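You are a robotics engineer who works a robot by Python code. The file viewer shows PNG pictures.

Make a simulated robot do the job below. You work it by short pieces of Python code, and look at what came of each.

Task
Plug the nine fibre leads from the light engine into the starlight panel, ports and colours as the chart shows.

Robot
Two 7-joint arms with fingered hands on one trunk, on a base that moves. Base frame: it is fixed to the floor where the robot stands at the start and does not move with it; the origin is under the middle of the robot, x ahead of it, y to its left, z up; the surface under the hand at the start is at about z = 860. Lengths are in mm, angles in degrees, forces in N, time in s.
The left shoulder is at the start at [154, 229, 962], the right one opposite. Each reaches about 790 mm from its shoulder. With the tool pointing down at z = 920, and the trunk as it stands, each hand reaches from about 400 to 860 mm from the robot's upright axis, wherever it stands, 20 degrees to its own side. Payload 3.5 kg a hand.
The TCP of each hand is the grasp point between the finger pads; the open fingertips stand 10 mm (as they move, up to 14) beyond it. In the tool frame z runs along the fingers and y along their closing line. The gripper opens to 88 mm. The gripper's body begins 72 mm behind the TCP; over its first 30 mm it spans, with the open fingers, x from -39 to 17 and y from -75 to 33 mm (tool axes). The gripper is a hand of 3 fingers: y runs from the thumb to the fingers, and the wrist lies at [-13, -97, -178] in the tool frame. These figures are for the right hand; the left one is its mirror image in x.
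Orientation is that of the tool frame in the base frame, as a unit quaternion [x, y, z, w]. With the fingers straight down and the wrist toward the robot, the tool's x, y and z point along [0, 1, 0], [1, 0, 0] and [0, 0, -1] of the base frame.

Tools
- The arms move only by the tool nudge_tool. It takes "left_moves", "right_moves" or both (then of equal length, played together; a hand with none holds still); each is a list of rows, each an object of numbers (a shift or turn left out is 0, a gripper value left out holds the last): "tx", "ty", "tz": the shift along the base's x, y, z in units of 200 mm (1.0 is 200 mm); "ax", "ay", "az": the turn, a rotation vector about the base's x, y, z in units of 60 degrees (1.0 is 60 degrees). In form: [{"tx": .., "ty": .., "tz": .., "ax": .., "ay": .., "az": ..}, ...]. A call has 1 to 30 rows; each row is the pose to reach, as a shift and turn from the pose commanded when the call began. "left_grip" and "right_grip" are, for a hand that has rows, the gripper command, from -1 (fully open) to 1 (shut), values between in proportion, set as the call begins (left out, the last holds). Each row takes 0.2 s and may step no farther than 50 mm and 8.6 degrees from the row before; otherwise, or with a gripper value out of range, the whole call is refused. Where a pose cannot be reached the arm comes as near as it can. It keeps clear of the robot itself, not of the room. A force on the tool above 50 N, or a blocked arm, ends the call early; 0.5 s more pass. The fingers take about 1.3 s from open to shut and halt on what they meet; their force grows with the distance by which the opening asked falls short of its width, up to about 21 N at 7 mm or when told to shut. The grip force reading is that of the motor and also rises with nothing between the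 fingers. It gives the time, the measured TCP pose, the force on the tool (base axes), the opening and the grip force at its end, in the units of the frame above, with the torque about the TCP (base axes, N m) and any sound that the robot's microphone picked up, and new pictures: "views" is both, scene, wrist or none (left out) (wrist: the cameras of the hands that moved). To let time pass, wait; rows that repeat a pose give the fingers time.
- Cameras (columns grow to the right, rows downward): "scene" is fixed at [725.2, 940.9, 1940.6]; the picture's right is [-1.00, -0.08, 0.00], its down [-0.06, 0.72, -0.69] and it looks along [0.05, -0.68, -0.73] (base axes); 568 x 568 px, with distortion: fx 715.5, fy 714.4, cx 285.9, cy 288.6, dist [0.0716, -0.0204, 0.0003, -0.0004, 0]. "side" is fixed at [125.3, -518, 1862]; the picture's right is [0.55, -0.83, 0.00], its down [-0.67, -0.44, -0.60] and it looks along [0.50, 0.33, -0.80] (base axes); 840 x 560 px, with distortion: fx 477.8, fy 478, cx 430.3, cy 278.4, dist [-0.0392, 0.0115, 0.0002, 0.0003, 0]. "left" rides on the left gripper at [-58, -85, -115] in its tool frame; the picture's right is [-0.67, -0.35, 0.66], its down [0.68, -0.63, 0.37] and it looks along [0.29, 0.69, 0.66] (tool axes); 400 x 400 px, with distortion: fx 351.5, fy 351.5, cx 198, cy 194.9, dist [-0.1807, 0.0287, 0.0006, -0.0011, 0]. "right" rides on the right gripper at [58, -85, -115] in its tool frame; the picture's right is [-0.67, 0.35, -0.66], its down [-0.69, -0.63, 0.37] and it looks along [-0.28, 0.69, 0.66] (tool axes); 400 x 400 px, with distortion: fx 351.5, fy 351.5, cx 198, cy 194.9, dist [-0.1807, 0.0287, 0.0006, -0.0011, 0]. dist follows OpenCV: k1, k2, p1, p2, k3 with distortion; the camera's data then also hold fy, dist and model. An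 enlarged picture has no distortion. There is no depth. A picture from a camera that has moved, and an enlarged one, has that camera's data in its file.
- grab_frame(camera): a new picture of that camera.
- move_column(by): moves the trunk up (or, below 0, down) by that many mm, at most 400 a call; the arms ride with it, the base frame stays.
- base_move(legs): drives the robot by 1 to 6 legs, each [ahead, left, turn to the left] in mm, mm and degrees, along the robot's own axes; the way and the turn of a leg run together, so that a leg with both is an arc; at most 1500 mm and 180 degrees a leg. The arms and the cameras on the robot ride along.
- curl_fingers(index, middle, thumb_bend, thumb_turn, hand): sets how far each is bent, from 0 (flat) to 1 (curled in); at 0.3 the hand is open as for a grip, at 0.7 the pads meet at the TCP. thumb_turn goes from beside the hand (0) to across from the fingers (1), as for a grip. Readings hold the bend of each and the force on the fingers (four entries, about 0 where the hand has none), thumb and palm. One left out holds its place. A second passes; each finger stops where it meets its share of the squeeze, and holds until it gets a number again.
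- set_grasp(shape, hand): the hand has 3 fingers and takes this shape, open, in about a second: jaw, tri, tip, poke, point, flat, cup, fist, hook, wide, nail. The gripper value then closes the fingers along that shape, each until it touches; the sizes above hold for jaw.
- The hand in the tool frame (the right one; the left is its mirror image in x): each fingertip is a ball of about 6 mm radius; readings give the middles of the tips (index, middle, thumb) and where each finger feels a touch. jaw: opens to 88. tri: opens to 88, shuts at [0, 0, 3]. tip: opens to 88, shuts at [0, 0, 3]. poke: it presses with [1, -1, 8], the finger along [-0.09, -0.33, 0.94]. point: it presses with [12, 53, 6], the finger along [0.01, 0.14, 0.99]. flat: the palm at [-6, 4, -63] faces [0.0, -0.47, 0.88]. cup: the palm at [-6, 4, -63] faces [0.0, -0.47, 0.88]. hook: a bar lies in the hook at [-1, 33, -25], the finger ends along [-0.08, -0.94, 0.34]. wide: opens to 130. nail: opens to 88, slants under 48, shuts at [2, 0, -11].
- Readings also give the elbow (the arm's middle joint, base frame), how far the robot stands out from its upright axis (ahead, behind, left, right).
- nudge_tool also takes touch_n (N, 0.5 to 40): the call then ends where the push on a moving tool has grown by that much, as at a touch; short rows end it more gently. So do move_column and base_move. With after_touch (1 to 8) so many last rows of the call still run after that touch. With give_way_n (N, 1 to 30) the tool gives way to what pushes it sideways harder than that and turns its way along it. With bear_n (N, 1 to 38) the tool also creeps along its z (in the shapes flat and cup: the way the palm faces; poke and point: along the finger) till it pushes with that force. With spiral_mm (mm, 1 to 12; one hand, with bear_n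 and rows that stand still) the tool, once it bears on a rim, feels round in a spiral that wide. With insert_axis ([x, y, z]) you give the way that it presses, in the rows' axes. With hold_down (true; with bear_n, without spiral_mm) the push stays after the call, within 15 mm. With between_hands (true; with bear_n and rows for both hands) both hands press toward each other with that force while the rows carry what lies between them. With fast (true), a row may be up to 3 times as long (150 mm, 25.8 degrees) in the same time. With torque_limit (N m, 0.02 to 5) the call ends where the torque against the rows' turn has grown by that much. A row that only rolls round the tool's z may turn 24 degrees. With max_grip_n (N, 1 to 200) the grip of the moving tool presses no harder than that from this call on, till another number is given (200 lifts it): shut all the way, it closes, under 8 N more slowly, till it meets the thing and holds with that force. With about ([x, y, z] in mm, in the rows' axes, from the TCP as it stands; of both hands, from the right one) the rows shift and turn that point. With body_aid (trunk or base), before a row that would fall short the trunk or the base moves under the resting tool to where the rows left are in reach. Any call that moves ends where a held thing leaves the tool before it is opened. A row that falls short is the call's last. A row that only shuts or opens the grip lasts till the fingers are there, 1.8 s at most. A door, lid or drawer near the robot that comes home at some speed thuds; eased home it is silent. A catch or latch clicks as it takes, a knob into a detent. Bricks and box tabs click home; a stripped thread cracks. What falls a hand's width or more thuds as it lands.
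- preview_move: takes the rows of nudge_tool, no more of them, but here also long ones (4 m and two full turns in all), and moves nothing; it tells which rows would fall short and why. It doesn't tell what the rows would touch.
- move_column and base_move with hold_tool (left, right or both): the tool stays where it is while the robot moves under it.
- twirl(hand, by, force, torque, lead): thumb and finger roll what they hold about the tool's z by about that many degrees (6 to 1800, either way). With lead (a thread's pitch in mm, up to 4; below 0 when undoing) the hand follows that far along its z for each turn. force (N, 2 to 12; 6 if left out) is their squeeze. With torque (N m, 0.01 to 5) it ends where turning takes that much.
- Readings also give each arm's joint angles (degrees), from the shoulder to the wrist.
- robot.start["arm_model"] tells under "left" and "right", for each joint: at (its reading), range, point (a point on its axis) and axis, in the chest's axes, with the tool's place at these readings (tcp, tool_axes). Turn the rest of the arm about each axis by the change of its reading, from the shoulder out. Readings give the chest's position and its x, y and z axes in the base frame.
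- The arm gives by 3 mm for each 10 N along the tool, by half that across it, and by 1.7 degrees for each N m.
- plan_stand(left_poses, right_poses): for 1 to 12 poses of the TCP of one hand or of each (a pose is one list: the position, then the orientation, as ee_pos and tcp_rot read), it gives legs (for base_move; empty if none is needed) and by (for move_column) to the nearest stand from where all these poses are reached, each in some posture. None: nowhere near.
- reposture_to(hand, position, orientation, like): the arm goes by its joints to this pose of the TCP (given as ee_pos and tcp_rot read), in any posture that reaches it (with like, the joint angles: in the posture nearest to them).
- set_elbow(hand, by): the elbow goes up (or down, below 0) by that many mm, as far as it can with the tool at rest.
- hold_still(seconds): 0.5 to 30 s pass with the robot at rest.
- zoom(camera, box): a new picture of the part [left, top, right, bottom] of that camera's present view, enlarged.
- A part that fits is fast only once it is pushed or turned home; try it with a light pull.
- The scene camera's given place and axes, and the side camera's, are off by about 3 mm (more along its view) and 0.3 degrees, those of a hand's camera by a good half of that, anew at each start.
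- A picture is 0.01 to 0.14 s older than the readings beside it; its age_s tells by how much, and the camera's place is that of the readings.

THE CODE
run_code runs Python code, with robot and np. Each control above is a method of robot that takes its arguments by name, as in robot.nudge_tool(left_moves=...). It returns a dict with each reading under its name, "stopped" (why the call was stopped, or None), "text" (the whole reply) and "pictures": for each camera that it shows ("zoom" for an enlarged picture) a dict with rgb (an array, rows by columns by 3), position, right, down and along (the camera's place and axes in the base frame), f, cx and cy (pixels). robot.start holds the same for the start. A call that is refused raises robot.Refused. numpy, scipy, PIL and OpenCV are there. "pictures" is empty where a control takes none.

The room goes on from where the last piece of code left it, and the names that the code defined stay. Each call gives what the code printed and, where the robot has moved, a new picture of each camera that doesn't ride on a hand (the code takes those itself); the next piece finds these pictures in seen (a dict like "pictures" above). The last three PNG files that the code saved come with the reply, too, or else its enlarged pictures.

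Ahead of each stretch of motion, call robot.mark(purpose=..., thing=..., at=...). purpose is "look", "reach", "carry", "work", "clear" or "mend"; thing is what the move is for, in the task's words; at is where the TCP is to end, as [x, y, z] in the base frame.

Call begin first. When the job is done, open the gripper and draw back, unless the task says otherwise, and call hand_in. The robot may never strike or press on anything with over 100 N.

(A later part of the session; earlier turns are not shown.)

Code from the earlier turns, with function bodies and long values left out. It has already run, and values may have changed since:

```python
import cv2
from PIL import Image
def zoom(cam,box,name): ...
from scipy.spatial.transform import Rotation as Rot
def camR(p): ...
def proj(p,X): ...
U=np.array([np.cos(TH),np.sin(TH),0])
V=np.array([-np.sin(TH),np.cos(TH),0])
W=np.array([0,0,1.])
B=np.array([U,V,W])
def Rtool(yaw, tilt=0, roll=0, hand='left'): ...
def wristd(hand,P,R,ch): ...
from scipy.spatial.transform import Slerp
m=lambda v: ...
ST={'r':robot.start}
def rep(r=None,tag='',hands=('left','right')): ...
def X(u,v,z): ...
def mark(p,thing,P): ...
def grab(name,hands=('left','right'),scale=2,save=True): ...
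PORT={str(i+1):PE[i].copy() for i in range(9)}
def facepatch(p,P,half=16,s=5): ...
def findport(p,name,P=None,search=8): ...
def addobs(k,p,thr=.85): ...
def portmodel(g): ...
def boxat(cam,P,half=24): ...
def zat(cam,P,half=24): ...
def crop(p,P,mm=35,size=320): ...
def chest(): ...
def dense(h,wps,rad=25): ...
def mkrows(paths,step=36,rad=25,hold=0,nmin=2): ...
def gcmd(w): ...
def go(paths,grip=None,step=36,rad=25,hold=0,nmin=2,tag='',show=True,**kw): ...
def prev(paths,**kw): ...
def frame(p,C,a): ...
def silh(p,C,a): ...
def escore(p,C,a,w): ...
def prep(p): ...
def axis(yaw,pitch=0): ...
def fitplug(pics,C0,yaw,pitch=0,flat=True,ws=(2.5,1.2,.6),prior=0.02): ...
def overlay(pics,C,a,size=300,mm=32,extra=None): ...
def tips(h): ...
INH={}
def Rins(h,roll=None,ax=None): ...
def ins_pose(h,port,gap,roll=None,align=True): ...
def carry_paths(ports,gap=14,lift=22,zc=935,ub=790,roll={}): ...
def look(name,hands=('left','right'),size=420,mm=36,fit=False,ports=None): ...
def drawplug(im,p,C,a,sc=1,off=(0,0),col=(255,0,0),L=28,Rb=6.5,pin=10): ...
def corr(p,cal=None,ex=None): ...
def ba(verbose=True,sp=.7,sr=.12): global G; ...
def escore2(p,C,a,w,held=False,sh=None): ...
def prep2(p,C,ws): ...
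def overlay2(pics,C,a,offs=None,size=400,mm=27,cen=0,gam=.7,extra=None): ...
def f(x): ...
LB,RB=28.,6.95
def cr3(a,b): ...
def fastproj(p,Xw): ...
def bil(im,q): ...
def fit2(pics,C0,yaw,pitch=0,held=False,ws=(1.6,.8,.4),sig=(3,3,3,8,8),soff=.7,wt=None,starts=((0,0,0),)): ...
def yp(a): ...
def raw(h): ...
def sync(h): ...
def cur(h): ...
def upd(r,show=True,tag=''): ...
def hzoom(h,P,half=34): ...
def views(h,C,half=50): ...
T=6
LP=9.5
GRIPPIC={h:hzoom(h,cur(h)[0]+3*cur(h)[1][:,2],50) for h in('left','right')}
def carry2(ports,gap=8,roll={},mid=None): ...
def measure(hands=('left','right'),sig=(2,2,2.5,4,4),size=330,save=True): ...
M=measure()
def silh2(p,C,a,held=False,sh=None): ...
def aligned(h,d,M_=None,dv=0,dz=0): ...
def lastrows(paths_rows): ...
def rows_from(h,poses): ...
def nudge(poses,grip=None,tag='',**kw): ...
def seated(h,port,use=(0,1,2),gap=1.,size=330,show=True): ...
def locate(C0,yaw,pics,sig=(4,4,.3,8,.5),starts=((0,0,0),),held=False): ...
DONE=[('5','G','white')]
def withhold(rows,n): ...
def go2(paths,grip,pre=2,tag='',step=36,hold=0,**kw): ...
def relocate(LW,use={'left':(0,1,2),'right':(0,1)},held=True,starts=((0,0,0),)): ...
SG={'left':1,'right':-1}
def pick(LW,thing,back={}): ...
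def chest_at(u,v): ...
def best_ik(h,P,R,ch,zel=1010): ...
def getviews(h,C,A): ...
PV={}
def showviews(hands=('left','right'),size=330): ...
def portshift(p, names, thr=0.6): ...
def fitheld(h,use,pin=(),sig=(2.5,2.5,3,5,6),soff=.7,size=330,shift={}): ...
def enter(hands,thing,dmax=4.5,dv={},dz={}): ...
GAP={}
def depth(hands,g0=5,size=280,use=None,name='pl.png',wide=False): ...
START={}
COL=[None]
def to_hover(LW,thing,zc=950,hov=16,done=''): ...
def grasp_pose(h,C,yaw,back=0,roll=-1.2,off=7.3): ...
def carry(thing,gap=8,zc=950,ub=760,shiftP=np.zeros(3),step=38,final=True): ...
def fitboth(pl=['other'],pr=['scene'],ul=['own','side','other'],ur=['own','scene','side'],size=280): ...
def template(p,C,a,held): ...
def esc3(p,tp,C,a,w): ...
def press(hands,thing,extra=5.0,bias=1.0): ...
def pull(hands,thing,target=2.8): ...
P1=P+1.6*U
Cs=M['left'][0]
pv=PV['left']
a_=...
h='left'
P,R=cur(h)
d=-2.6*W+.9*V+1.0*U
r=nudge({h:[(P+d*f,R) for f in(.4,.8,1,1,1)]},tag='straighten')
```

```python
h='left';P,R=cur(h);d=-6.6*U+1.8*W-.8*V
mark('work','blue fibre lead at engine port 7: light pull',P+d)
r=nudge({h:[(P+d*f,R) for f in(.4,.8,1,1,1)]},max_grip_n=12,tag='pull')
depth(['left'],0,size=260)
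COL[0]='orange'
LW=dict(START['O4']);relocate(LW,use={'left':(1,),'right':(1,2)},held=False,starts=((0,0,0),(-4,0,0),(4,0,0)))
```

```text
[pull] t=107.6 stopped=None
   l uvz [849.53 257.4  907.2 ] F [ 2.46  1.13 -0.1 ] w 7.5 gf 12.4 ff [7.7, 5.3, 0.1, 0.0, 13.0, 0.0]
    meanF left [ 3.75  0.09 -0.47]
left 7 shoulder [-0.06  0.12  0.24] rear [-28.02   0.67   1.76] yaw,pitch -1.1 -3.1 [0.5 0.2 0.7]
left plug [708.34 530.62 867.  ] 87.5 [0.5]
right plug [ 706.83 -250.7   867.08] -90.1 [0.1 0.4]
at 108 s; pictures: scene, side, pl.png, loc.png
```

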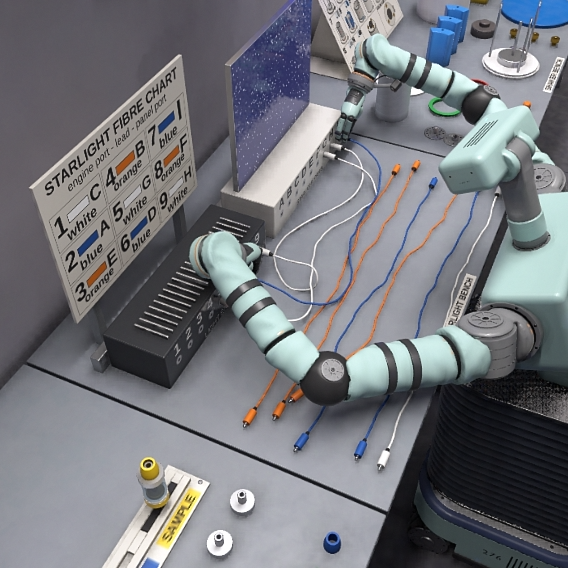

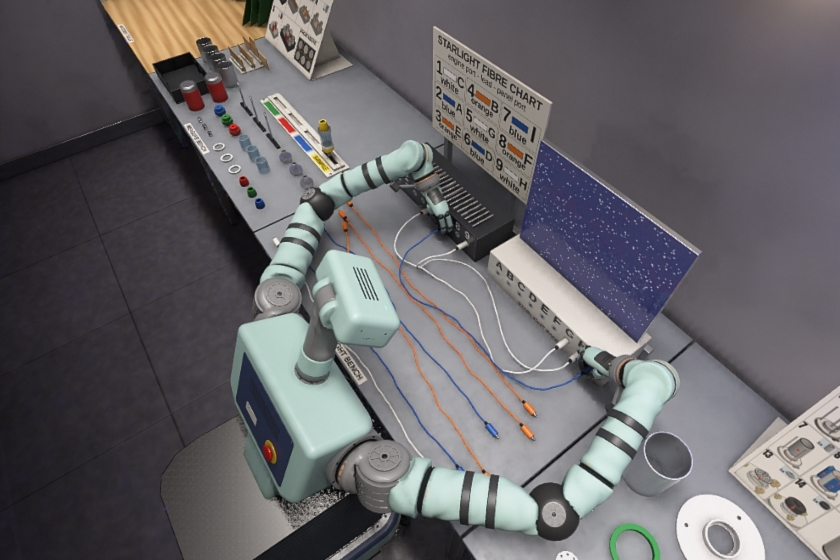

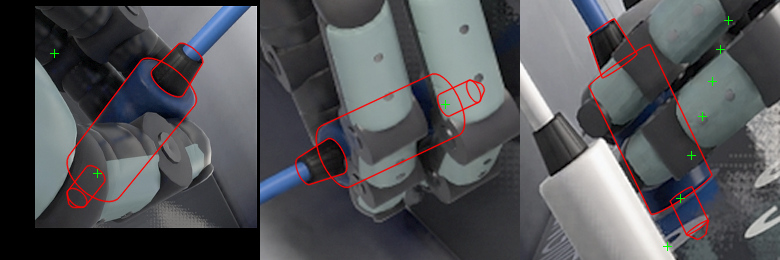

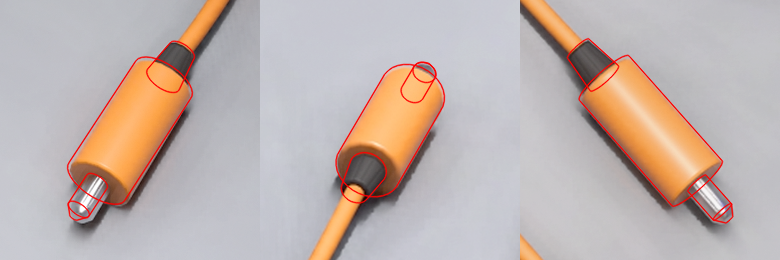

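```python
DONE.append(('7','I','blue'))
def grasp_pose(h,C,yaw,back=0,roll=-1.2,off=7.0):
    y0=yaw-(90 if h=='left' else -90)
    R=Rtool(y0,T,roll,h);a=axis(yaw)
    P=C-off*a-back*Rtool(y0,0,0,h)[:,1];P=P.copy();P[2]=870.0
    return P,R
LW['left']=(X(708.4,531.3,867),89.5)
r=to_hover(LW,'first orange fibre lead, both plugs')
relocate(LW,use={'left':(0,1),'right':(0,1)},held=True)
zoom('scene',[200,130,400,330],'ov')
```

```text
[to hover] t=113.2 stopped=None
   l uvz [706.02 523.62 884.4 ] F [ 0.24 -1.51  0.4 ] w 20.1 gf 0.1 ff [0.1, 0.1, 0.0, 0.1, 0.1, 0.0]
   r uvz [ 705.13 -242.84  885.7 ] F [ 0.28 -0.75 -0.3 ] w 22.0 gf 0.1 ff [0.0, 0.0, 0.0, 0.1, 0.1, 0.0]
elbows [ 313.88  525.22 1086.5 ] [ 451.96 -482.14 1030.9 ]
left plug [707.98 530.8  867.02] 88.2 [0.3 0.7]
right plug [ 706.45 -250.38  866.92] -90.2 [0.5 0.4]
ov (568, 568, 3) {'position': array([ 725.2,  940.9, 1940.6]), 'right': array([-1.  , -0.08,  0.  ]), 'down': array([-0.06,  0.72, -0.69]), 'along': array([ 0.05, -0.68, -0.73]), 'f': 2033.9, 'cx': 244.0, 'cy': 450.0, 'age_s': 0.049}
at 113 s; pictures: scene, side, loc.png, ov.png
```

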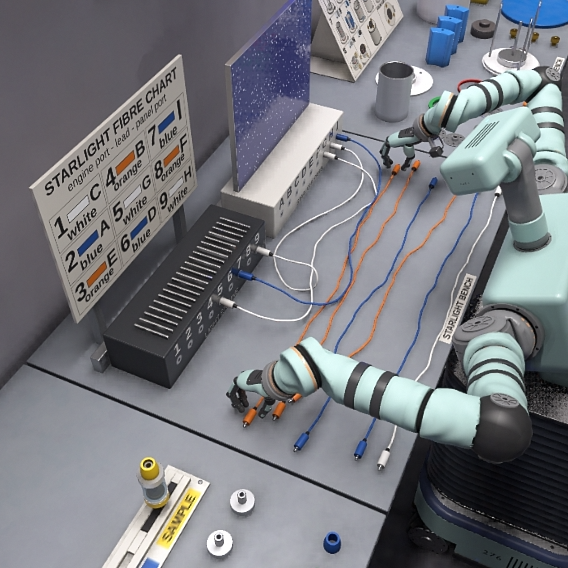

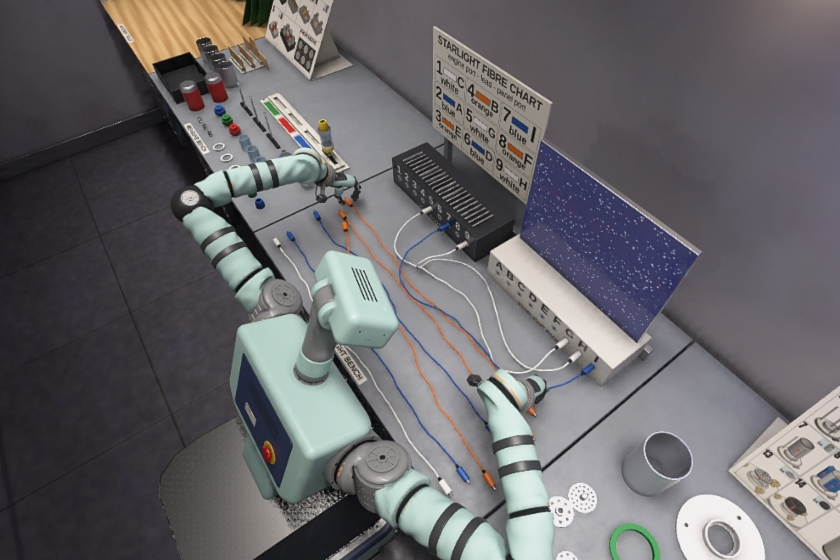

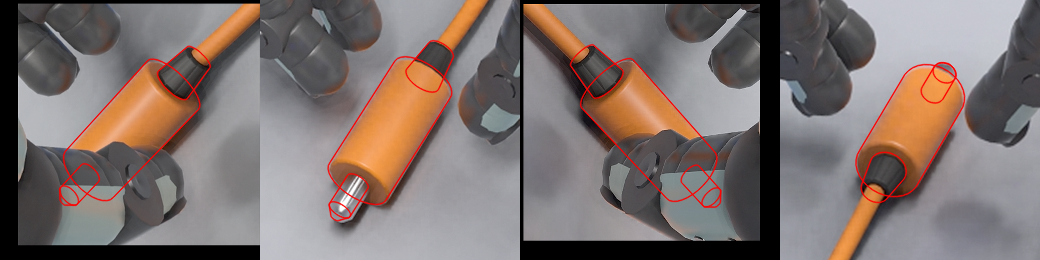

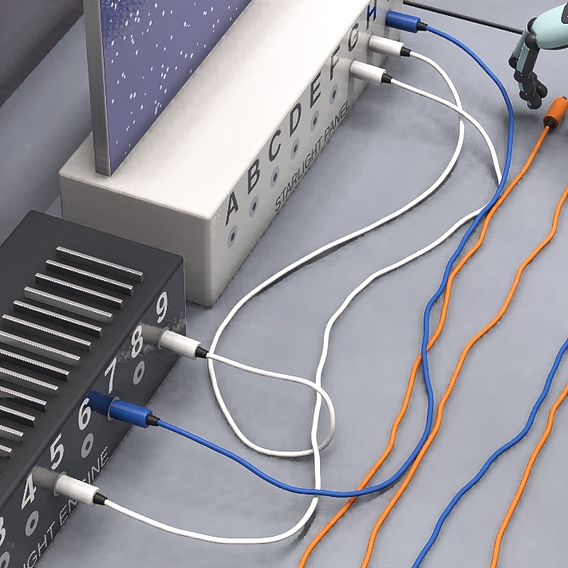

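```python
pick(LW,'first orange fibre lead, both plugs')
```

```text
[down] t=114.7 stopped=None
   l uvz [708.   524.04 871.  ] F [-1.02  0.15  3.6 ] w 23.4 gf 0.0 ff [0.0, 0.0, 0.0, 0.0, 3.2, 0.0]
   r uvz [ 705.67 -246.27  870.  ] F [-0.43 -0.27  1.6 ] w 22.3 gf 0.0 ff [0.2, 0.1, 0.1, 0.0, 0.9, 0.0]
left z 871.0 Fz 2.81 dz -0.3
right z 870.4 Fz 1.0 dz -0.8
[close] t=116.3 stopped=None
   l uvz [707.74 524.15 871.1 ] F [ 0.83 -0.22  1.6 ] w 8.5 gf 8.0 ff [6.6, 3.1, 0.0, 0.0, 8.4, 0.0]
   r uvz [ 705.69 -246.04  870.2 ] F [0.91 0.13 2.5 ] w 9.2 gf 8.2 ff [7.1, 3.1, 0.0, 0.0, 7.8, 0.1]
    meanF left [-0.29 -0.13  2.43]
    meanF right [ 0.79 -0.45  3.11]
left in hand (array([ 5.65, -0.3 ,  4.75]), array([ 0.99, -0.04,  0.11])) z 871.0 [[-5.0, 11.3, 4.4], [8.6, 9.6, 3.2], [-0.4, -11.0, 3.5]]
right in hand (array([-4.12, -1.08,  4.18]), array([-0.99,  0.02,  0.1 ])) z 870.7 [[6.4, 8.4, 4.1], [-10.0, 9.8, 3.0], [-0.5, -12.3, 1.4]]
at 116 s; pictures: scene, side, grip.png
```

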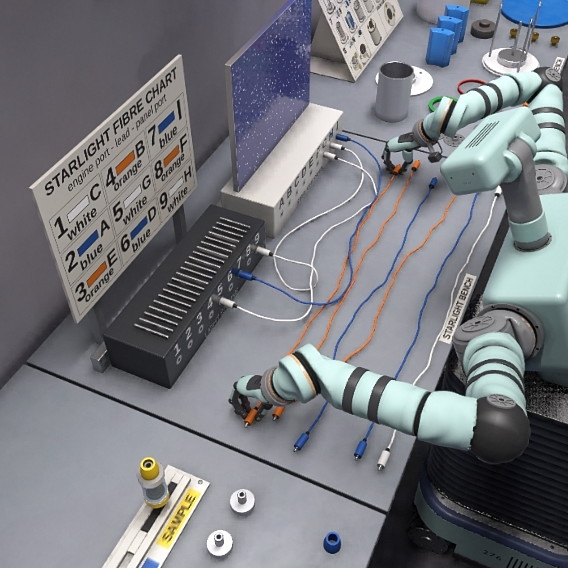

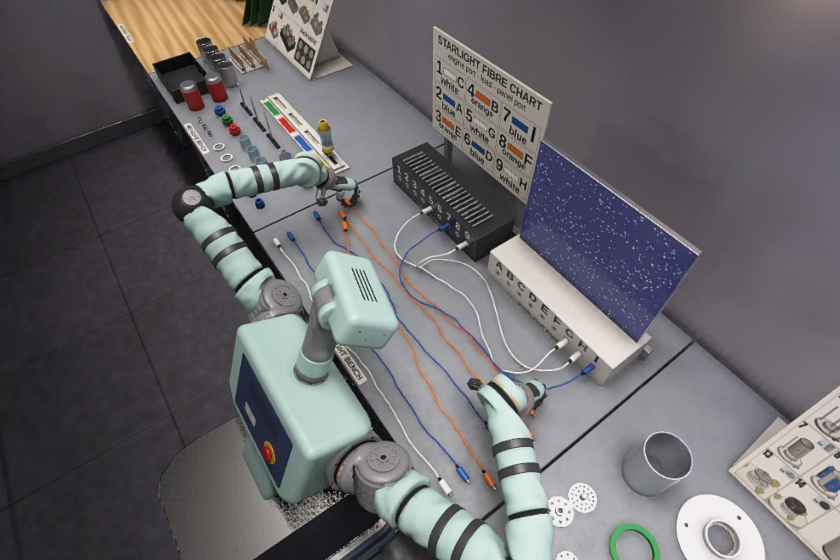

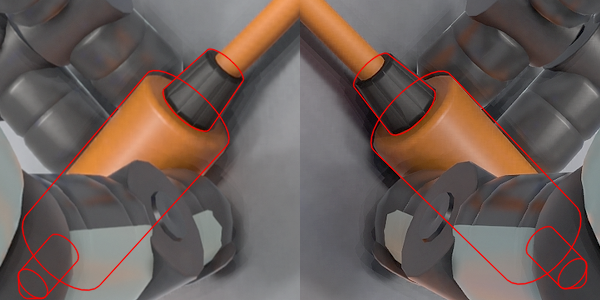

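```python
PORTS={'left':'8','right':'F'};ROLLS={'left':-9,'right':-5}
r=carry('orange fibre lead to ports 8 and F',ub=705)
if r['stopped'] is None:
    showviews(size=200);fitboth(pl=[],pr=[],ur=['own','scene','side','other'],size=300)
```

```text
[carry] t=120.0 stopped=None
   l uvz [831.75 215.86 907.1 ] F [-0.17  1.32  0.1 ] w 7.5 gf 7.1 ff [4.1, 2.9, 0.0, 0.0, 7.1, 0.1]
   r uvz [ 835.46 -145.06  909.7 ] F [-0.35  0.08 -0.3 ] w 8.5 gf 6.9 ff [4.8, 2.4, 0.0, 0.0, 7.3, 0.1]
elbows [581.85 473.08 986.7 ] [ 594.17 -399.89  972.5 ] j5 156.7 147.0
left predicted tip-port [-7.51 -1.08 -2.55] [-0.  -0.4]
right predicted tip-port [-8.46  1.94  0.11] [0.1 0.1]
left tip-port [-8.51 -0.21 -2.91] yaw,pitch 0.3 -0.9 inhand [ 4.63 -1.02  4.7 ] [ 0.99 -0.05  0.11] off [1.1 0.2 0.8]
right tip-port [-7.48  0.73 -2.21] yaw,pitch -2.0 -3.0 inhand [-5.04 -1.51  5.3 ] [-0.99 -0.02  0.15] off [0.9 0.3 0.3 1.3]
at 120 s; pictures: scene, side, pl.png
```

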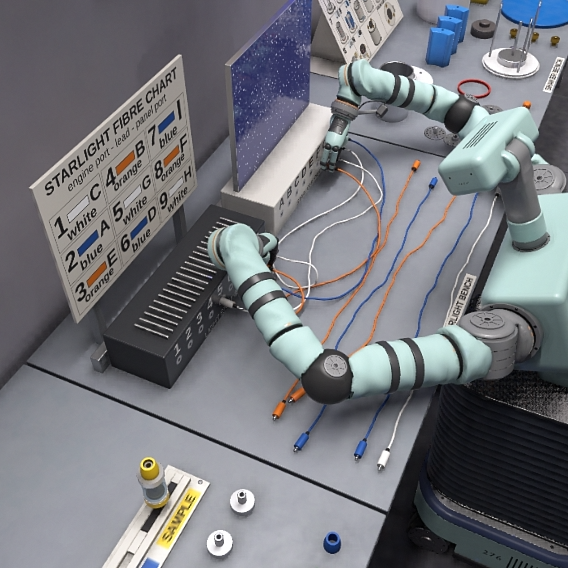

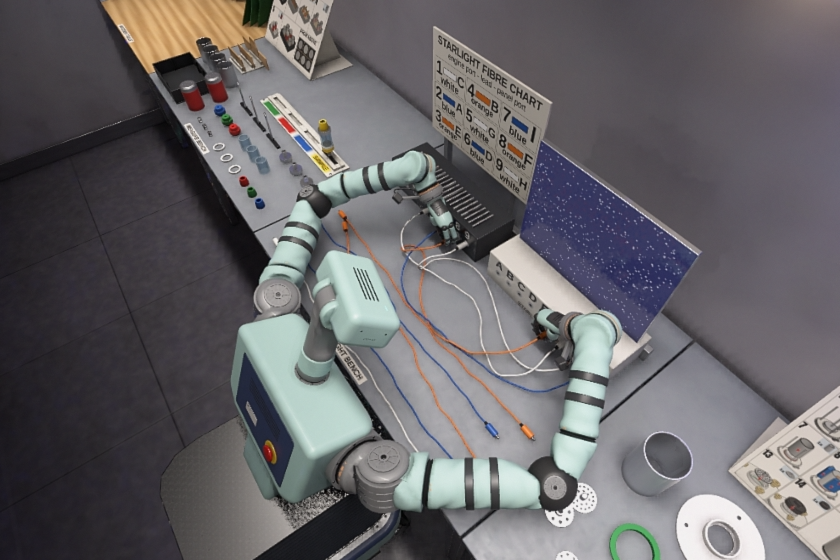

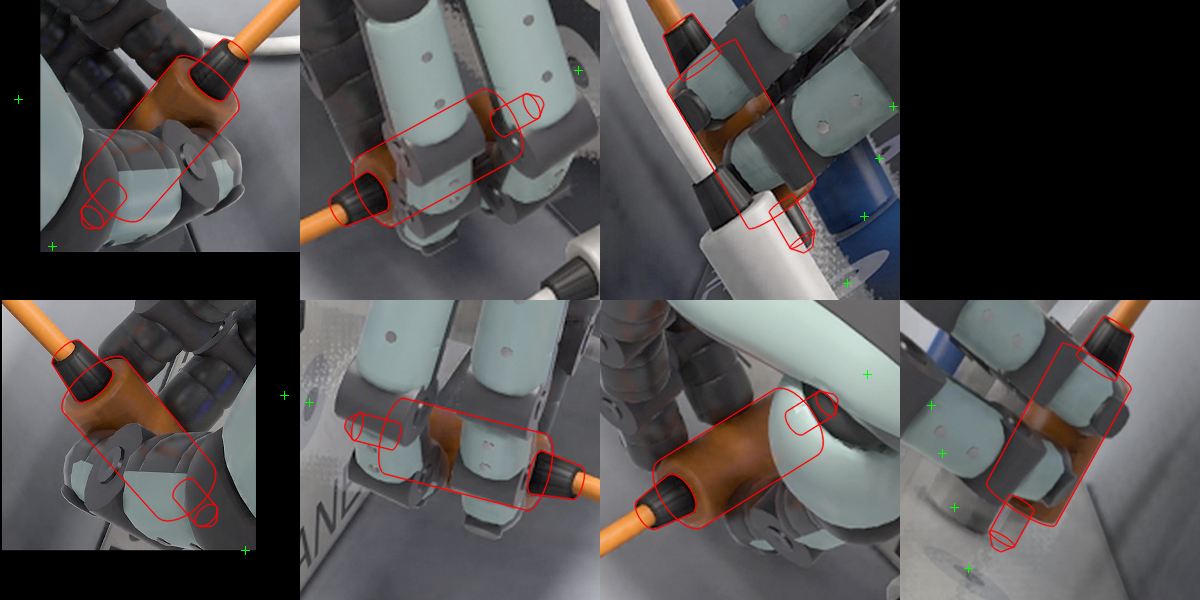

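```python
def aligned(h,d,M_=None,dv=0,dz=0,pp=1.5):
    C,A=(M_ or M)[h];P,R=cur(h);n=np.cross(A,axis(0,pp));Q=Rot.from_rotvec(n).as_matrix()
    tip=C+A*(LB/2+LP)
    return PORT[PORTS[h]]+d*U+dv*V+dz*W+Q@(P-tip),Q@R
def press(h,thing,extra=4.6,bias=.8,down=1.6):
    P,R=cur(h);g,rear=GAP[h];d=-.75*np.clip(rear[1],-3,3)*V-.7*np.clip(rear[2],-3,3)*W;Lp=g+extra
    poses={h:[(P+d+f*Lp*U+min(1,f*1.4)*(bias*SG[h]*V-down*W),R) for f in(.1,.3,.5,.68,.85,1,1,1)]}
    mark('work',thing,poses[h][-1][0])
    r=nudge(poses,touch_n=17,max_grip_n=20,tag='press');print('    tips',r[h+'_fingertips']);return r
def pull1(h,thing,target=2.8,k=2.25):
    P,R=cur(h);F=np.array(ST['r'].get(h+'_mean force',ST['r'][h+'_ft_force']));d=min(8,(target-F@U)/k)
    lat=-.7*SG[h]*V+1.5*W
    mark('work',thing+': light pull',P-d*U*.4)
    return nudge({h:[(P-f*d*U+lat*f,R) for f in(.45,.85,1,1,1)]},max_grip_n=12,tag='pull')
def snapped(r): return 'snap' in str(r.get('heard',''))
USE={'left':['own','side','other'],'right':['own','scene','side','other']}
r=enter(['left','right'],'orange fibre lead into ports 8 and F',dmax=5,dz={'left':-.3,'right':-.3})
depth(['left','right'],6,size=200)
```

```text
[enter] t=121.9 stopped=None
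   l uvz [844.5  217.73 910.6 ] F [-4.71 -0.26  0.4 ] w 8.7 gf 10.1 ff [5.9, 3.7, 0.0, 0.0, 9.2, 0.0]
   r uvz [ 846.77 -148.2   908.5 ] F [-4.71  1.76 -0.1 ] w 7.4 gf 10.2 ff [6.3, 4.3, 0.0, 0.0, 9.1, 0.1]
    meanF left [-4.32 -0.26 -0.03]
    meanF right [-4.19  1.52  0.14]
left 8 shoulder [-6.    0.48  0.28] rear [-33.96   1.57   1.35] yaw,pitch -2.2 -2.2 [0.8 0.4 0.3]
right F shoulder [-6.33 -0.17 -0.79] rear [-34.3   -0.61  -1.81] yaw,pitch 0.9 2.1 [0.3 0.3 0.2 0.6]
at 122 s; pictures: scene, side, pl.png
```

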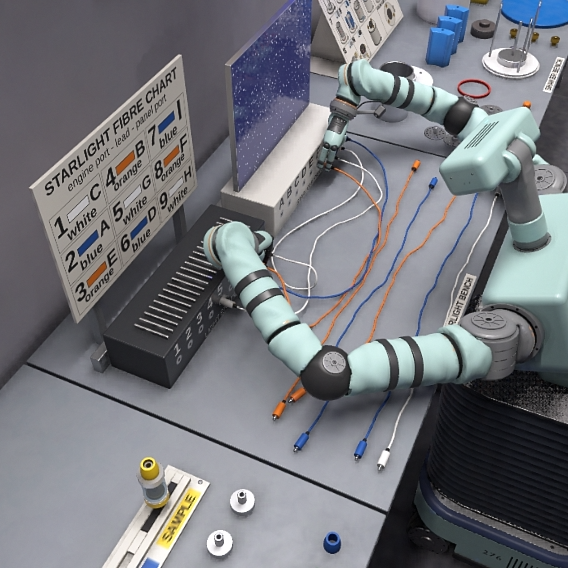

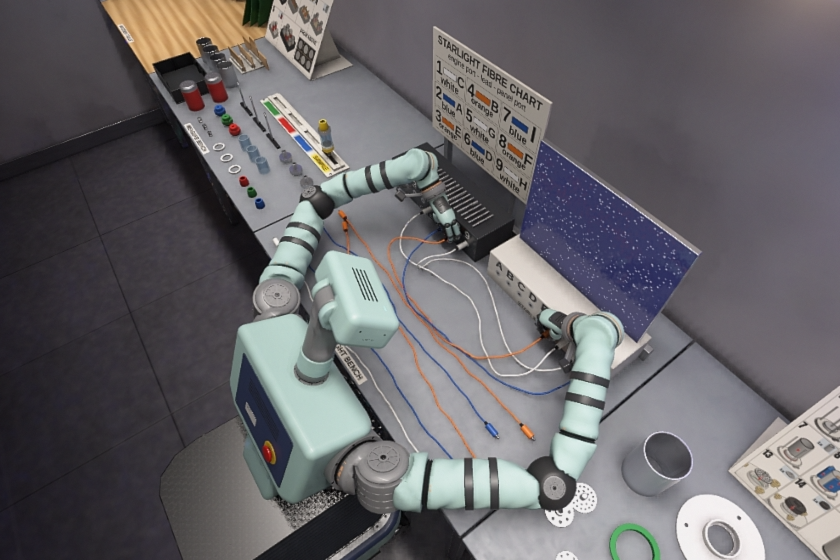

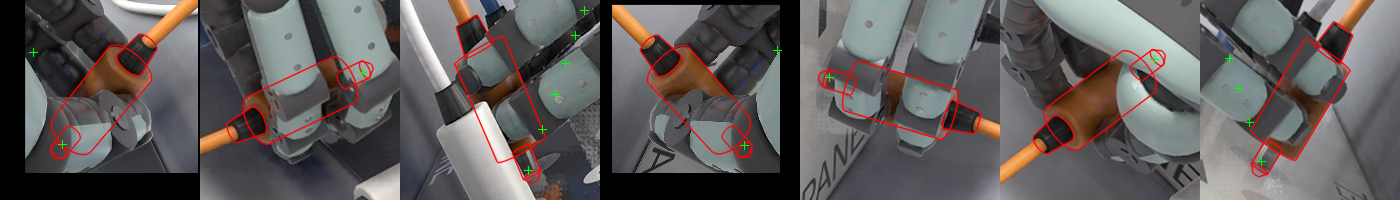

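```python
def finish(h,thing,name):
    r=press(h,thing)
    if snapped(r):
        r=pull1(h,thing);depth([h],0,size=200,name=name);return True
    depth([h],2,size=330,name=name);return False
ok=finish('right','orange fibre lead into panel port F','pr.png')
if ok:
    depth(['left'],6,size=200)
    ok=finish('left','orange fibre lead into engine port 8','pl.png')
print(ok)
```

```text
[press] t=124.2 stopped=None
   r uvz [ 855.82 -147.27  908.5 ] F [-16.57   4.91   0.5 ] w 7.9 gf 19.9 ff [15.5, 8.6, 0.1, 0.0, 18.6, 0.1]
    meanF right [-17.25   4.51   0.42]
     heard snap
    tips [[1.4, 9.8, 3.6], [-9.3, 9.4, 2.4], [2.2, -9.9, 2.9]]
[pull] t=125.3 stopped=None
   r uvz [ 851.44 -147.84  909.7 ] F [ 2.86  1.49 -0.9 ] w 7.2 gf 12.3 ff [8.3, 4.4, 0.0, 0.0, 11.3, 0.0]
    meanF right [4.06 1.42 0.25]
right F shoulder [-0.29 -0.15 -0.62] rear [-28.25  -1.68  -0.8 ] yaw,pitch 3.1 0.4 [0.9 0.2 0.4 0.7]
left 8 shoulder [-5.32  0.79 -0.01] rear [-33.26   2.28   1.01] yaw,pitch -3.1 -2.1 [0.8 0.1 0.4]
[press] t=127.1 stopped=None
   l uvz [851.77 216.82 908.9 ] F [-11.26  -1.     0.5 ] w 8.2 gf 20.0 ff [12.7, 7.8, 0.0, 0.1, 19.8, 0.0]
    meanF left [-10.23  -0.44   0.02]
     heard snap
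    tips [[-5.1, 10.1, 3.1], [9.1, 9.2, 3.1], [-1.3, -10.0, 1.7]]
[pull] t=128.3 stopped=None
   l uvz [849.55 217.06 908.  ] F [ 2.18  0.17 -0.2 ] w 7.8 gf 12.3 ff [7.0, 5.5, 0.0, 0.0, 12.2, 0.1]
    meanF left [ 2.37 -0.32  0.43]
left 8 shoulder [ 0.28  0.77 -0.62] rear [-27.7    1.77  -1.06] yaw,pitch -2.1 0.9 [0.5 0.2 0.3]
True
at 128 s; pictures: scene, side, pr.png, pl.png
```

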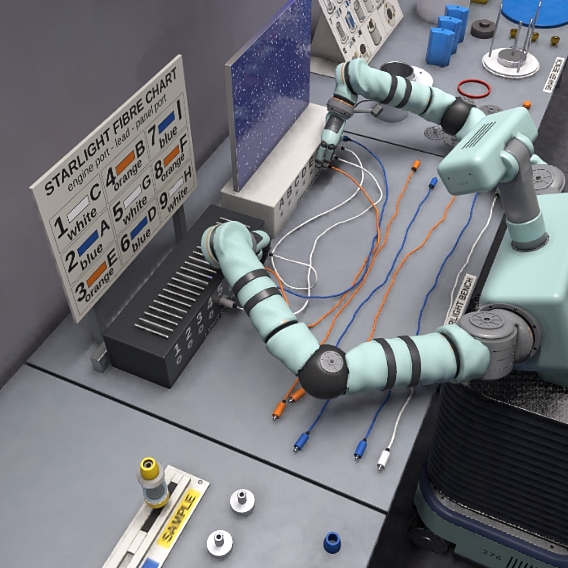

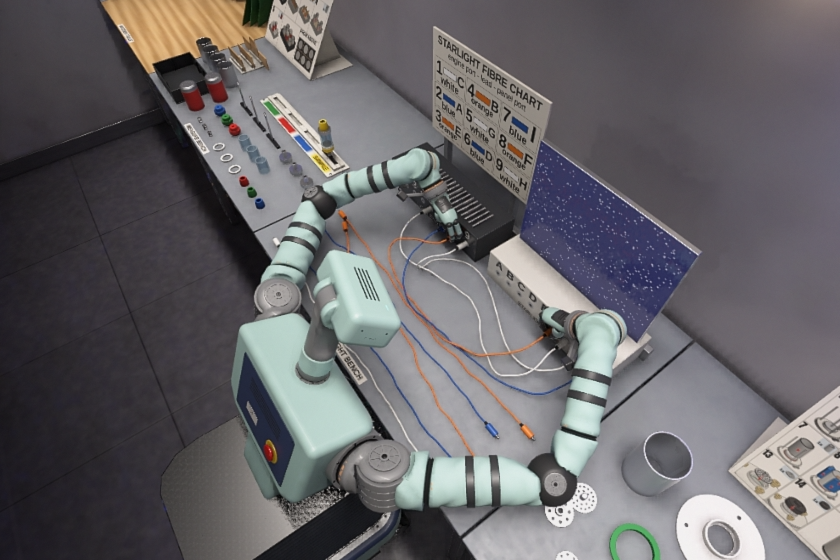

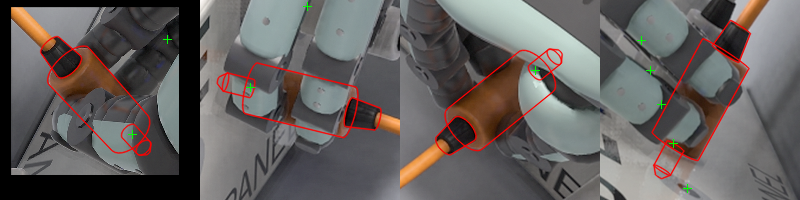

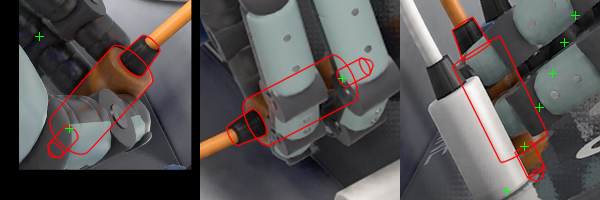

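```python
DONE.append(('8','F','orange'))
LW=dict(START['O5']);relocate(LW,use={'left':(1,),'right':(1,2)},held=False,starts=((0,0,0),(-4,0,0),(4,0,0)))
def basepos(): 
    b=ST['r']['robot x, y, heading'];return (B@np.array(b[:2]+[0]))[:2],b[2]
def drive_to(u,v,**kw):
    b,hd=basepos();d=X(u-b[0],v-b[1],0);a=np.radians(hd)
    leg=[float(d[0]*np.cos(a)+d[1]*np.sin(a)),float(-d[0]*np.sin(a)+d[1]*np.cos(a)),0.]
    r=upd(robot.base_move(legs=[leg],**kw));print('base',basepos());return r
def release_lift(ends,thing,frac=.55):
    paths={}
    for h,e in ends.items():
        P,R=cur(h);sl=Slerp([0,1],Rot.from_matrix([R,Rtool(0,T,-1.2,h)]))
        paths[h]=[(P-28*R[:,2]-4*U,R,12),(X(*e),sl(frac).as_matrix())]
    mark('clear',thing,paths['left'][-1][0])
    return go2(paths,gcmd(22),pre=2,tag='release',step=38)
def reach_hover(LW,thing,hov=16):
    paths={}
    for h,(C,y) in LW.items():
        Pg,Rg=grasp_pose(h,C,y-2.5*SG[h]);paths[h]=[(Pg+(hov+30)*W,Rg,30),(Pg+hov*W,Rg)]
    mark('reach',thing,paths['left'][-1][0])
    r=go(paths,step=38,tag='hover');print('elbows',B@np.array(r['left_elbow']),B@np.array(r['right_elbow']),r['left_joint angles'],r['right_joint angles'])
    for h in paths: print(h,'err',B@(cur(h)[0]-paths[h][-1][0]),Rot.from_matrix(cur(h)[1]@paths[h][-1][1].T).as_rotvec(degrees=True))
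    return r
r=release_lift({'left':(775,270,960),'right':(775,-240,960)},'orange fibre lead at ports 8 and F')
mark('reach','second orange fibre lead, both plugs',X(745,391,960))
r=drive_to(177,150)
r=reach_hover(LW,'second orange fibre lead, both plugs')
relocate(LW,use={'left':(0,1),'right':(0,1)},held=True)
zoom('scene',[200,130,420,350],'ov')
```

```text
left plug [667.58 496.04 866.98] 89.5 [0.3]
right plug [ 668.14 -285.7   866.85] -90.0 [0.2 0.4]
[release] t=132.4 stopped=None
   l uvz [774.48 268.87 961.  ] F [0.69 0.15 0.1 ] w 19.1 gf 0.0 ff [0.1, 0.0, 0.0, 0.1, 0.0, 0.0]
   r uvz [ 771.93 -239.34  958.2 ] F [-0.08 -0.35  0.2 ] w 20.9 gf 0.0 ff [0.0, 0.0, 0.0, 0.0, 0.1, 0.1]
[] t=134.2 stopped=None
   l uvz [746.75 388.85 961.1 ] F [ 0.29 -0.21 -0.3 ] w 19.1 gf 0.1 ff [0.0, 0.0, 0.0, 0.0, 0.0, 0.0]
   r uvz [ 744.55 -120.3   957.7 ] F [-0.84  0.54 -0.6 ] w 20.9 gf 0.0 ff [0.0, 0.0, 0.1, 0.1, 0.0, 0.0]
base (array([180.95, 153.73]), -20.7)
[hover] t=136.4 stopped=None
   l uvz [665.99 489.88 884.4 ] F [-0.34  0.62 -0.9 ] w 19.1 gf 0.1 ff [0.1, 0.0, 0.0, 0.0, 0.0, 0.0]
   r uvz [ 665.69 -277.85  885.6 ] F [-0.35  0.08  0.6 ] w 20.9 gf 0.0 ff [0.1, 0.0, 0.1, 0.1, 0.0, 0.0]
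elbows [ 339.32  667.73 1045.7 ] [ 282.54 -351.78 1076.1 ] [104.6, 120.6, -62.2, 136.1, 108.3, -77.7, 66.7] [89.4, 131.3, -59.0, 125.4, 113.5, -60.4, 39.7]
left err [-0.78  1.08 -1.31] [-0.06  0.03 -0.3 ]
right err [-2.44  0.77 -0.99] [-0.15  0.13  0.15]
left plug [667.26 495.92 866.99] 89.7 [0.2 0.7]
right plug [ 667.91 -285.6   866.97] -90.0 [0.1 0.4]
ov (568, 568, 3) {'position': array([ 725.2,  940.9, 1940.6]), 'right': array([-1.  , -0.08,  0.  ]), 'down': array([-0.06,  0.72, -0.69]), 'along': array([ 0.05, -0.68, -0.73]), 'f': 1849.4, 'cx': 221.9, 'cy': 409.1, 'age_s': 0.103}
at 136 s; pictures: scene, side, loc.png, ov.png
```

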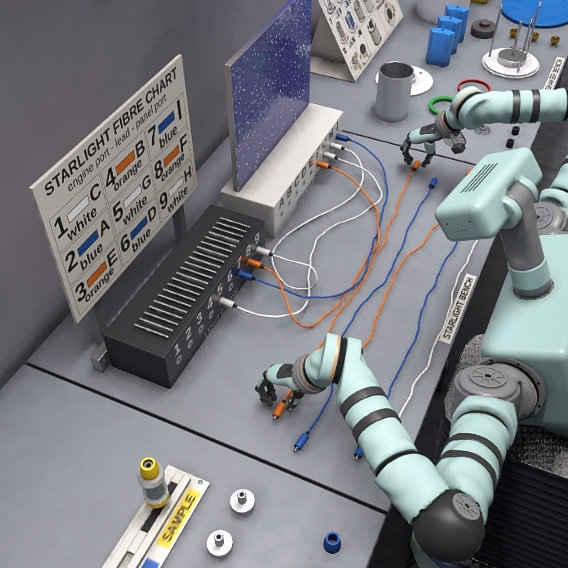

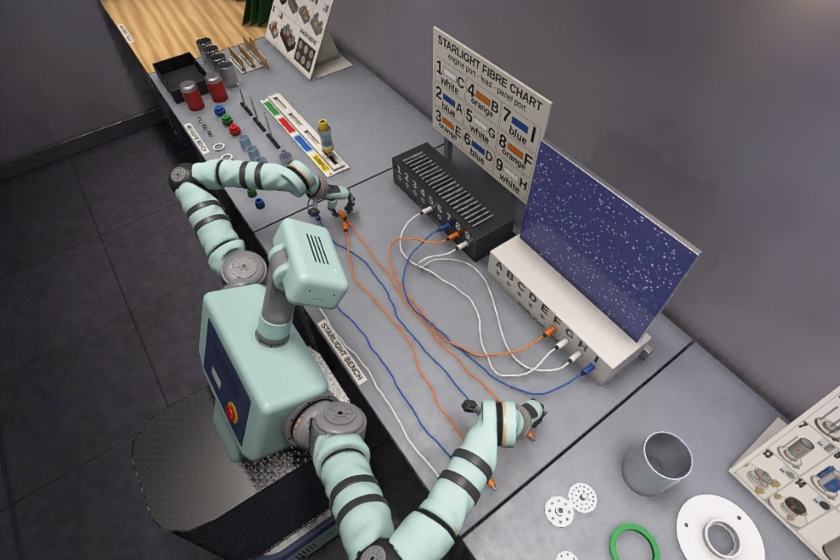

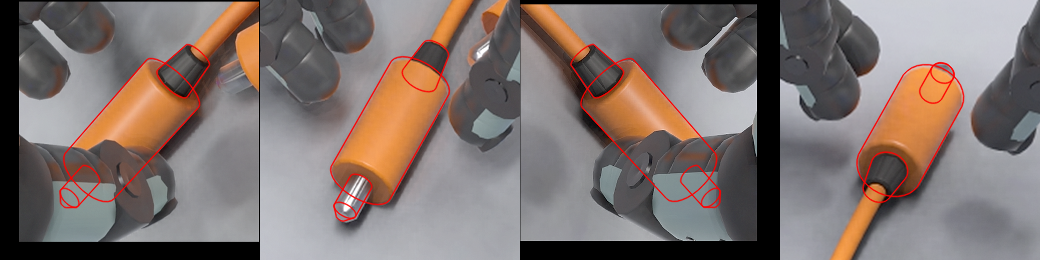

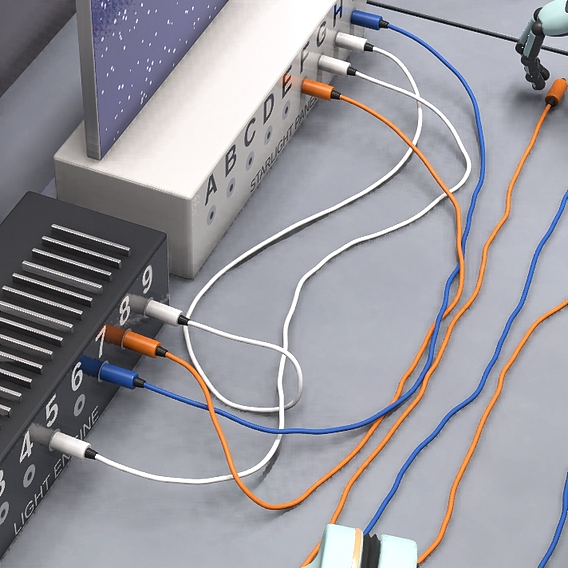

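```python
s0=robot.start['pictures']
pz1=zoom('side',[500,465,640,560],'sd_disc');pz2=zoom('scene',[410,75,530,170],'sc_disc')
def orthobox(p,z,ur,vr,s):
    vs=np.arange(vr[1],vr[0],-1/s);us=np.arange(ur[1],ur[0],-1/s);vv,uu=np.meshgrid(vs,us)
    Xs=uu[...,None]*U+vv[...,None]*V+z*W;q=proj(corr(p),Xs.reshape(-1,3)).reshape(*uu.shape,2).astype(np.float32)
    im=cv2.remap(p['rgb'],q[...,0],q[...,1],cv2.INTER_CUBIC)
    for v in range(int(np.ceil(vr[0]/50))*50,vr[1],50):
        x=int((vr[1]-v)*s);cv2.line(im,(x,0),(x,10),(255,255,0),1);cv2.putText(im,str(v),(x+2,20),0,.4,(255,255,0),1)
    for u in range(int(np.ceil(ur[0]/50))*50,ur[1],50):
        y=int((ur[1]-u)*s);cv2.line(im,(0,y),(10,y),(255,255,0),1);cv2.putText(im,str(u),(12,y+4),0,.4,(255,255,0),1)
    return im
UR,VR=(480,720),(-570,-370)
Image.fromarray(np.hstack([orthobox(p,865,UR,VR,2) for p in(s0['side'],pz1,s0['scene'],pz2)])).save('discs.png')
```

```text
sd_disc (564, 840, 3) {'position': array([ 125.3, -518. , 1862. ]), 'right': array([ 0.55, -0.83,  0.  ]), 'down': array([-0.67, -0.44, -0.6 ]), 'along': array([ 0.5 ,  0.33, -0.8 ]), 'f': 2729.6, 'cx': -390.2, 'cy': -1072.6, 'age_s': 0.061}
sc_disc (568, 568, 3) {'position': array([ 725.2,  940.9, 1940.6]), 'right': array([-1.  , -0.08,  0.  ]), 'down': array([-0.06,  0.72, -0.69]), 'along': array([ 0.05, -0.68, -0.73]), 'f': 3423.5, 'cx': -589.3, 'cy': 1073.5, 'age_s': 0.103}
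at 136 s; pictures: sd_disc.png, sc_disc.png, discs.png
```

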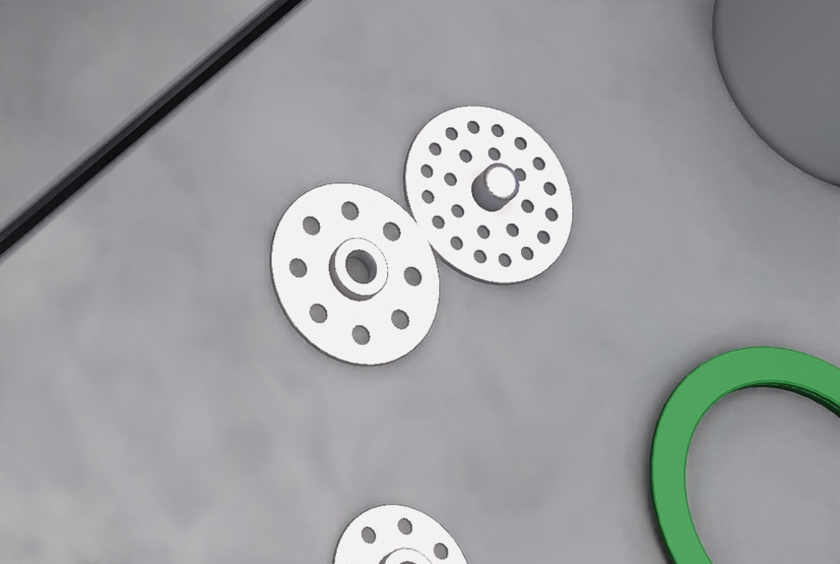

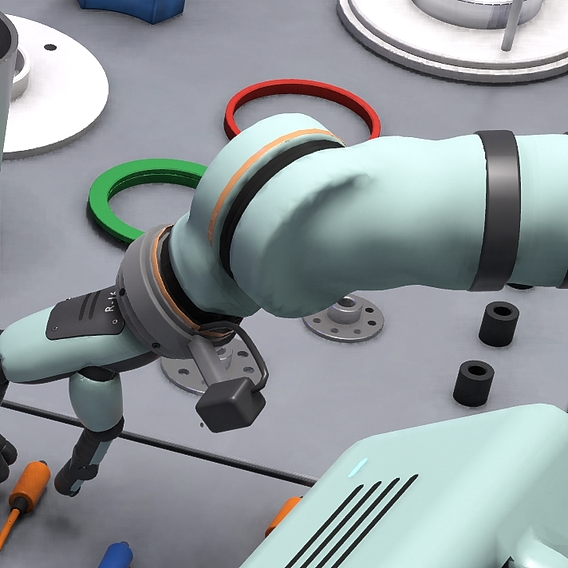

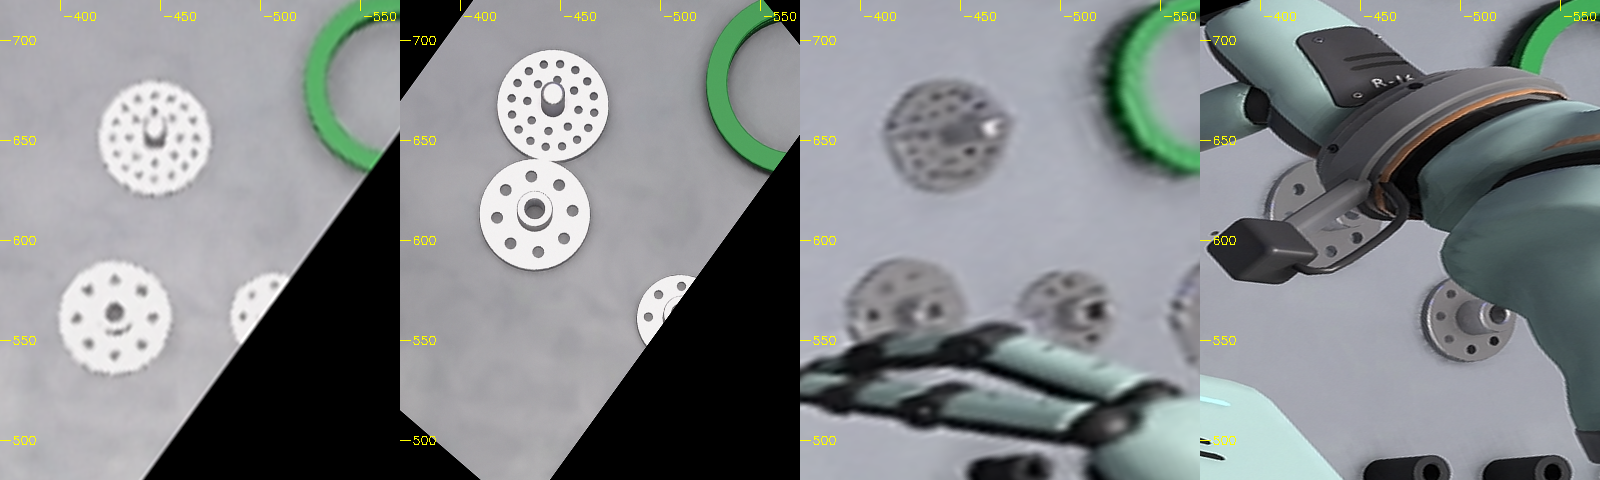

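```python
pick(LW,'second orange fibre lead, both plugs')
PORTS={'left':'3','right':'E'};ROLLS={'left':-3,'right':-4}
b,_=basepos()
for h in PORTS:
    Pt,Rt=ins_pose(h,PORTS[h],-13,ROLLS[h]);q,e,el=best_ik(h,Pt,Rt,chest_at(*b));print(h,np.round(q),round(e,1),el)
```

```text
[down] t=137.4 stopped=None
   l uvz [665.01 488.23 872.1 ] F [ 0.57 -0.11  0.4 ] w 19.1 gf 0.0 ff [0.0, 0.1, 0.1, 0.1, 0.1, 0.1]
   r uvz [ 668.12 -277.79  870.8 ] F [-1.02  0.15  1.9 ] w 20.9 gf 0.0 ff [0.0, 0.1, 0.0, 0.0, 0.7, 0.0]
left z 872.0 Fz -0.44 dz -1.4
right z 871.2 Fz 0.4 dz -1.4
[close] t=138.6 stopped=None
   l uvz [665.89 487.6  869.6 ] F [-0.77 -0.5   3.8 ] w 9.3 gf 7.8 ff [5.1, 3.1, 0.0, 0.1, 11.6, 0.0]
   r uvz [ 669.1  -279.56  871.4 ] F [-0.67  0.07  1.7 ] w 8.6 gf 8.1 ff [5.9, 2.1, 0.0, 0.0, 8.9, 0.0]
    meanF left [-0.84 -0.64  3.31]
    meanF right [-0.88  0.05  4.44]
left in hand (array([7.16, 0.22, 4.17]), array([0.99, 0.03, 0.11])) z 870.3 [[-4.2, 10.9, 3.2], [9.3, 9.6, 2.9], [-0.7, -10.9, 1.9]]
right in hand (array([-8.91,  2.14,  5.16]), array([-0.99, -0.05,  0.1 ])) z 871.1 [[4.7, 9.8, 2.7], [-10.2, 11.8, 3.0], [0.4, -12.3, 3.2]]
left [ 113.   72.  -69.   62.  163. -102.  -39.] 0.0 [ 568.07  575.88 1010.  ]
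right [ 110.   67.  -61.   56.  163. -111.  -38.] 0.0 [ 579.06 -261.33  996.3 ]
at 139 s; pictures: scene, side, grip.png
```

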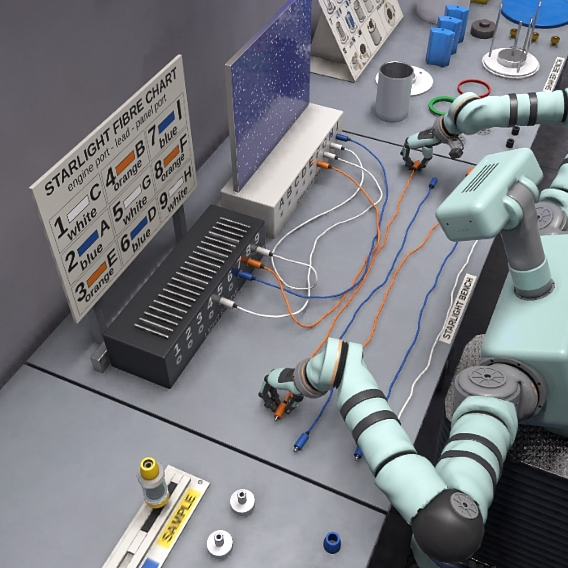

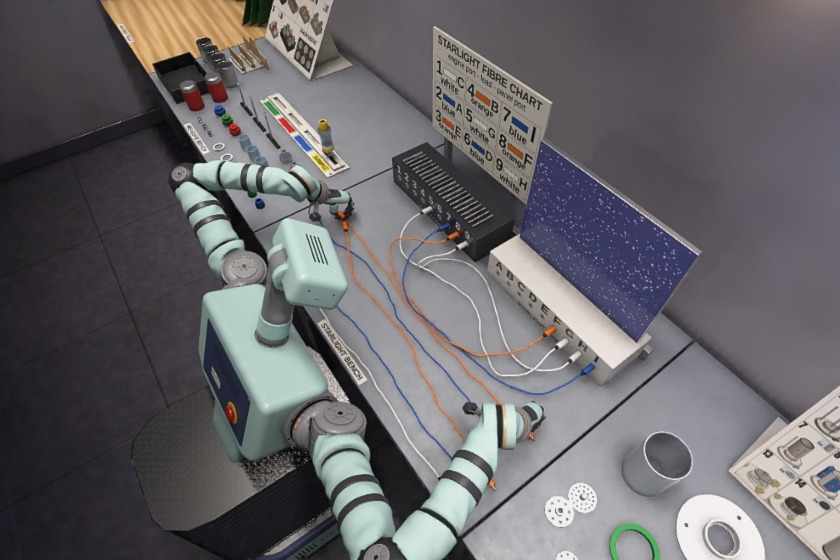

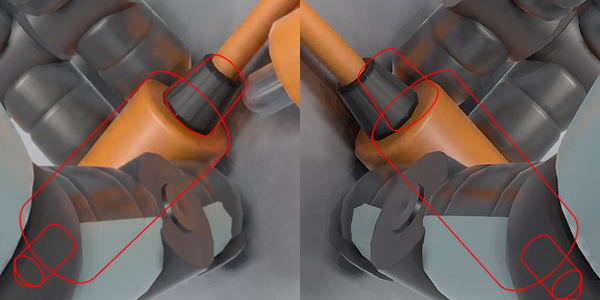

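```python
def fit_at_grip(h,y):
    P,R=cur(h);p=GRIPPIC[h];a0=axis(y);n0=axis(y+90);C0=P+6*a0;C0[2]=866.9
    ps=prep2(p,C0,(.8,));ps['_R']=camR(ps);tp=template(ps,C0,a0,True);cand=[]
    for s in np.arange(-4,4.1,.7):
        for t in np.arange(-4,4.1,.7):
            for dy in(-6,-3,0,3,6):
                cand.append((esc3(ps,tp,C0+s*a0+t*n0,axis(y+dy),.8),s,t,dy))
    _,s,t,dy=max(cand)
    C1,y1,p1,of=fit2([p],C0+s*a0+t*n0,y+dy,0,held=True,sig=(3,3,.1,6,.1),soff=.05,ws=(.6,.3))
    INH[h]=(R.T@(C1-P),R.T@axis(y1,p1));print(h,'in hand',INH[h],'z',P[2].round(1),ST['r'][h+'_fingertips'])
    return overlay2([p],C1,axis(y1,p1),of,size=260,mm=20,cen=-6)
def pick(LW,thing,back={}):
    GP={h:grasp_pose(h,C,y-2.5*SG[h],back=back.get(h,0)) for h,(C,y) in LW.items()}
    mark('reach',thing,list(GP.values())[0][0])
    paths={}
    for h in GP:
        P,R=cur(h);dz=P[2]-GP[h][0][2]
        paths[h]=[(GP[h][0]+.6*dz*W,GP[h][1],5),GP[h]] if dz>9 else [GP[h]]
    r=go(paths,step=9,hold=2,tag='down')
    poses={}
    for h in GP:
        Fz=r.get(h+'_mean force',r[h+'_ft_force'])[2];P,R=cur(h)
        dz=-np.clip((4.2-Fz)/3.5,-1.2,1.3) if Fz>.7 else -1.5
        a=axis(LW[h][1]);ds=np.clip((GP[h][0]-P)@a,-2,2);ds=.6*ds if abs(ds)>1.2 else 0
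        print(h,'z',P[2].round(1),'Fz',Fz,'dz',round(dz,1),'ds',round(ds,1));poses[h]=[(P+dz*W+ds*a,R)]*4
    r=nudge(poses,grip=1.0,max_grip_n=8,bear_n=3.5,tag='close')
    rows=[]
    for h,(C,y) in LW.items():
        P,R=cur(h);GRIPPIC[h]=hzoom(h,P+3*R[:,2],50);rows.append(fit_at_grip(h,y))
    Image.fromarray(np.hstack(rows)).save('grip.png')
Image.fromarray(np.hstack([fit_at_grip(h,LW[h][1]) for h in LW])).save('grip.png')
```

```text
left in hand (array([7.52, 0.42, 4.23]), array([0.99, 0.  , 0.11])) z 870.3 [[-4.2, 10.9, 3.2], [9.3, 9.6, 2.9], [-0.7, -10.9, 1.9]]
right in hand (array([-6.68,  0.32,  4.89]), array([-0.99,  0.06,  0.1 ])) z 871.1 [[4.7, 9.8, 2.7], [-10.2, 11.8, 3.0], [0.4, -12.3, 3.2]]
at 139 s; pictures: grip.png
```

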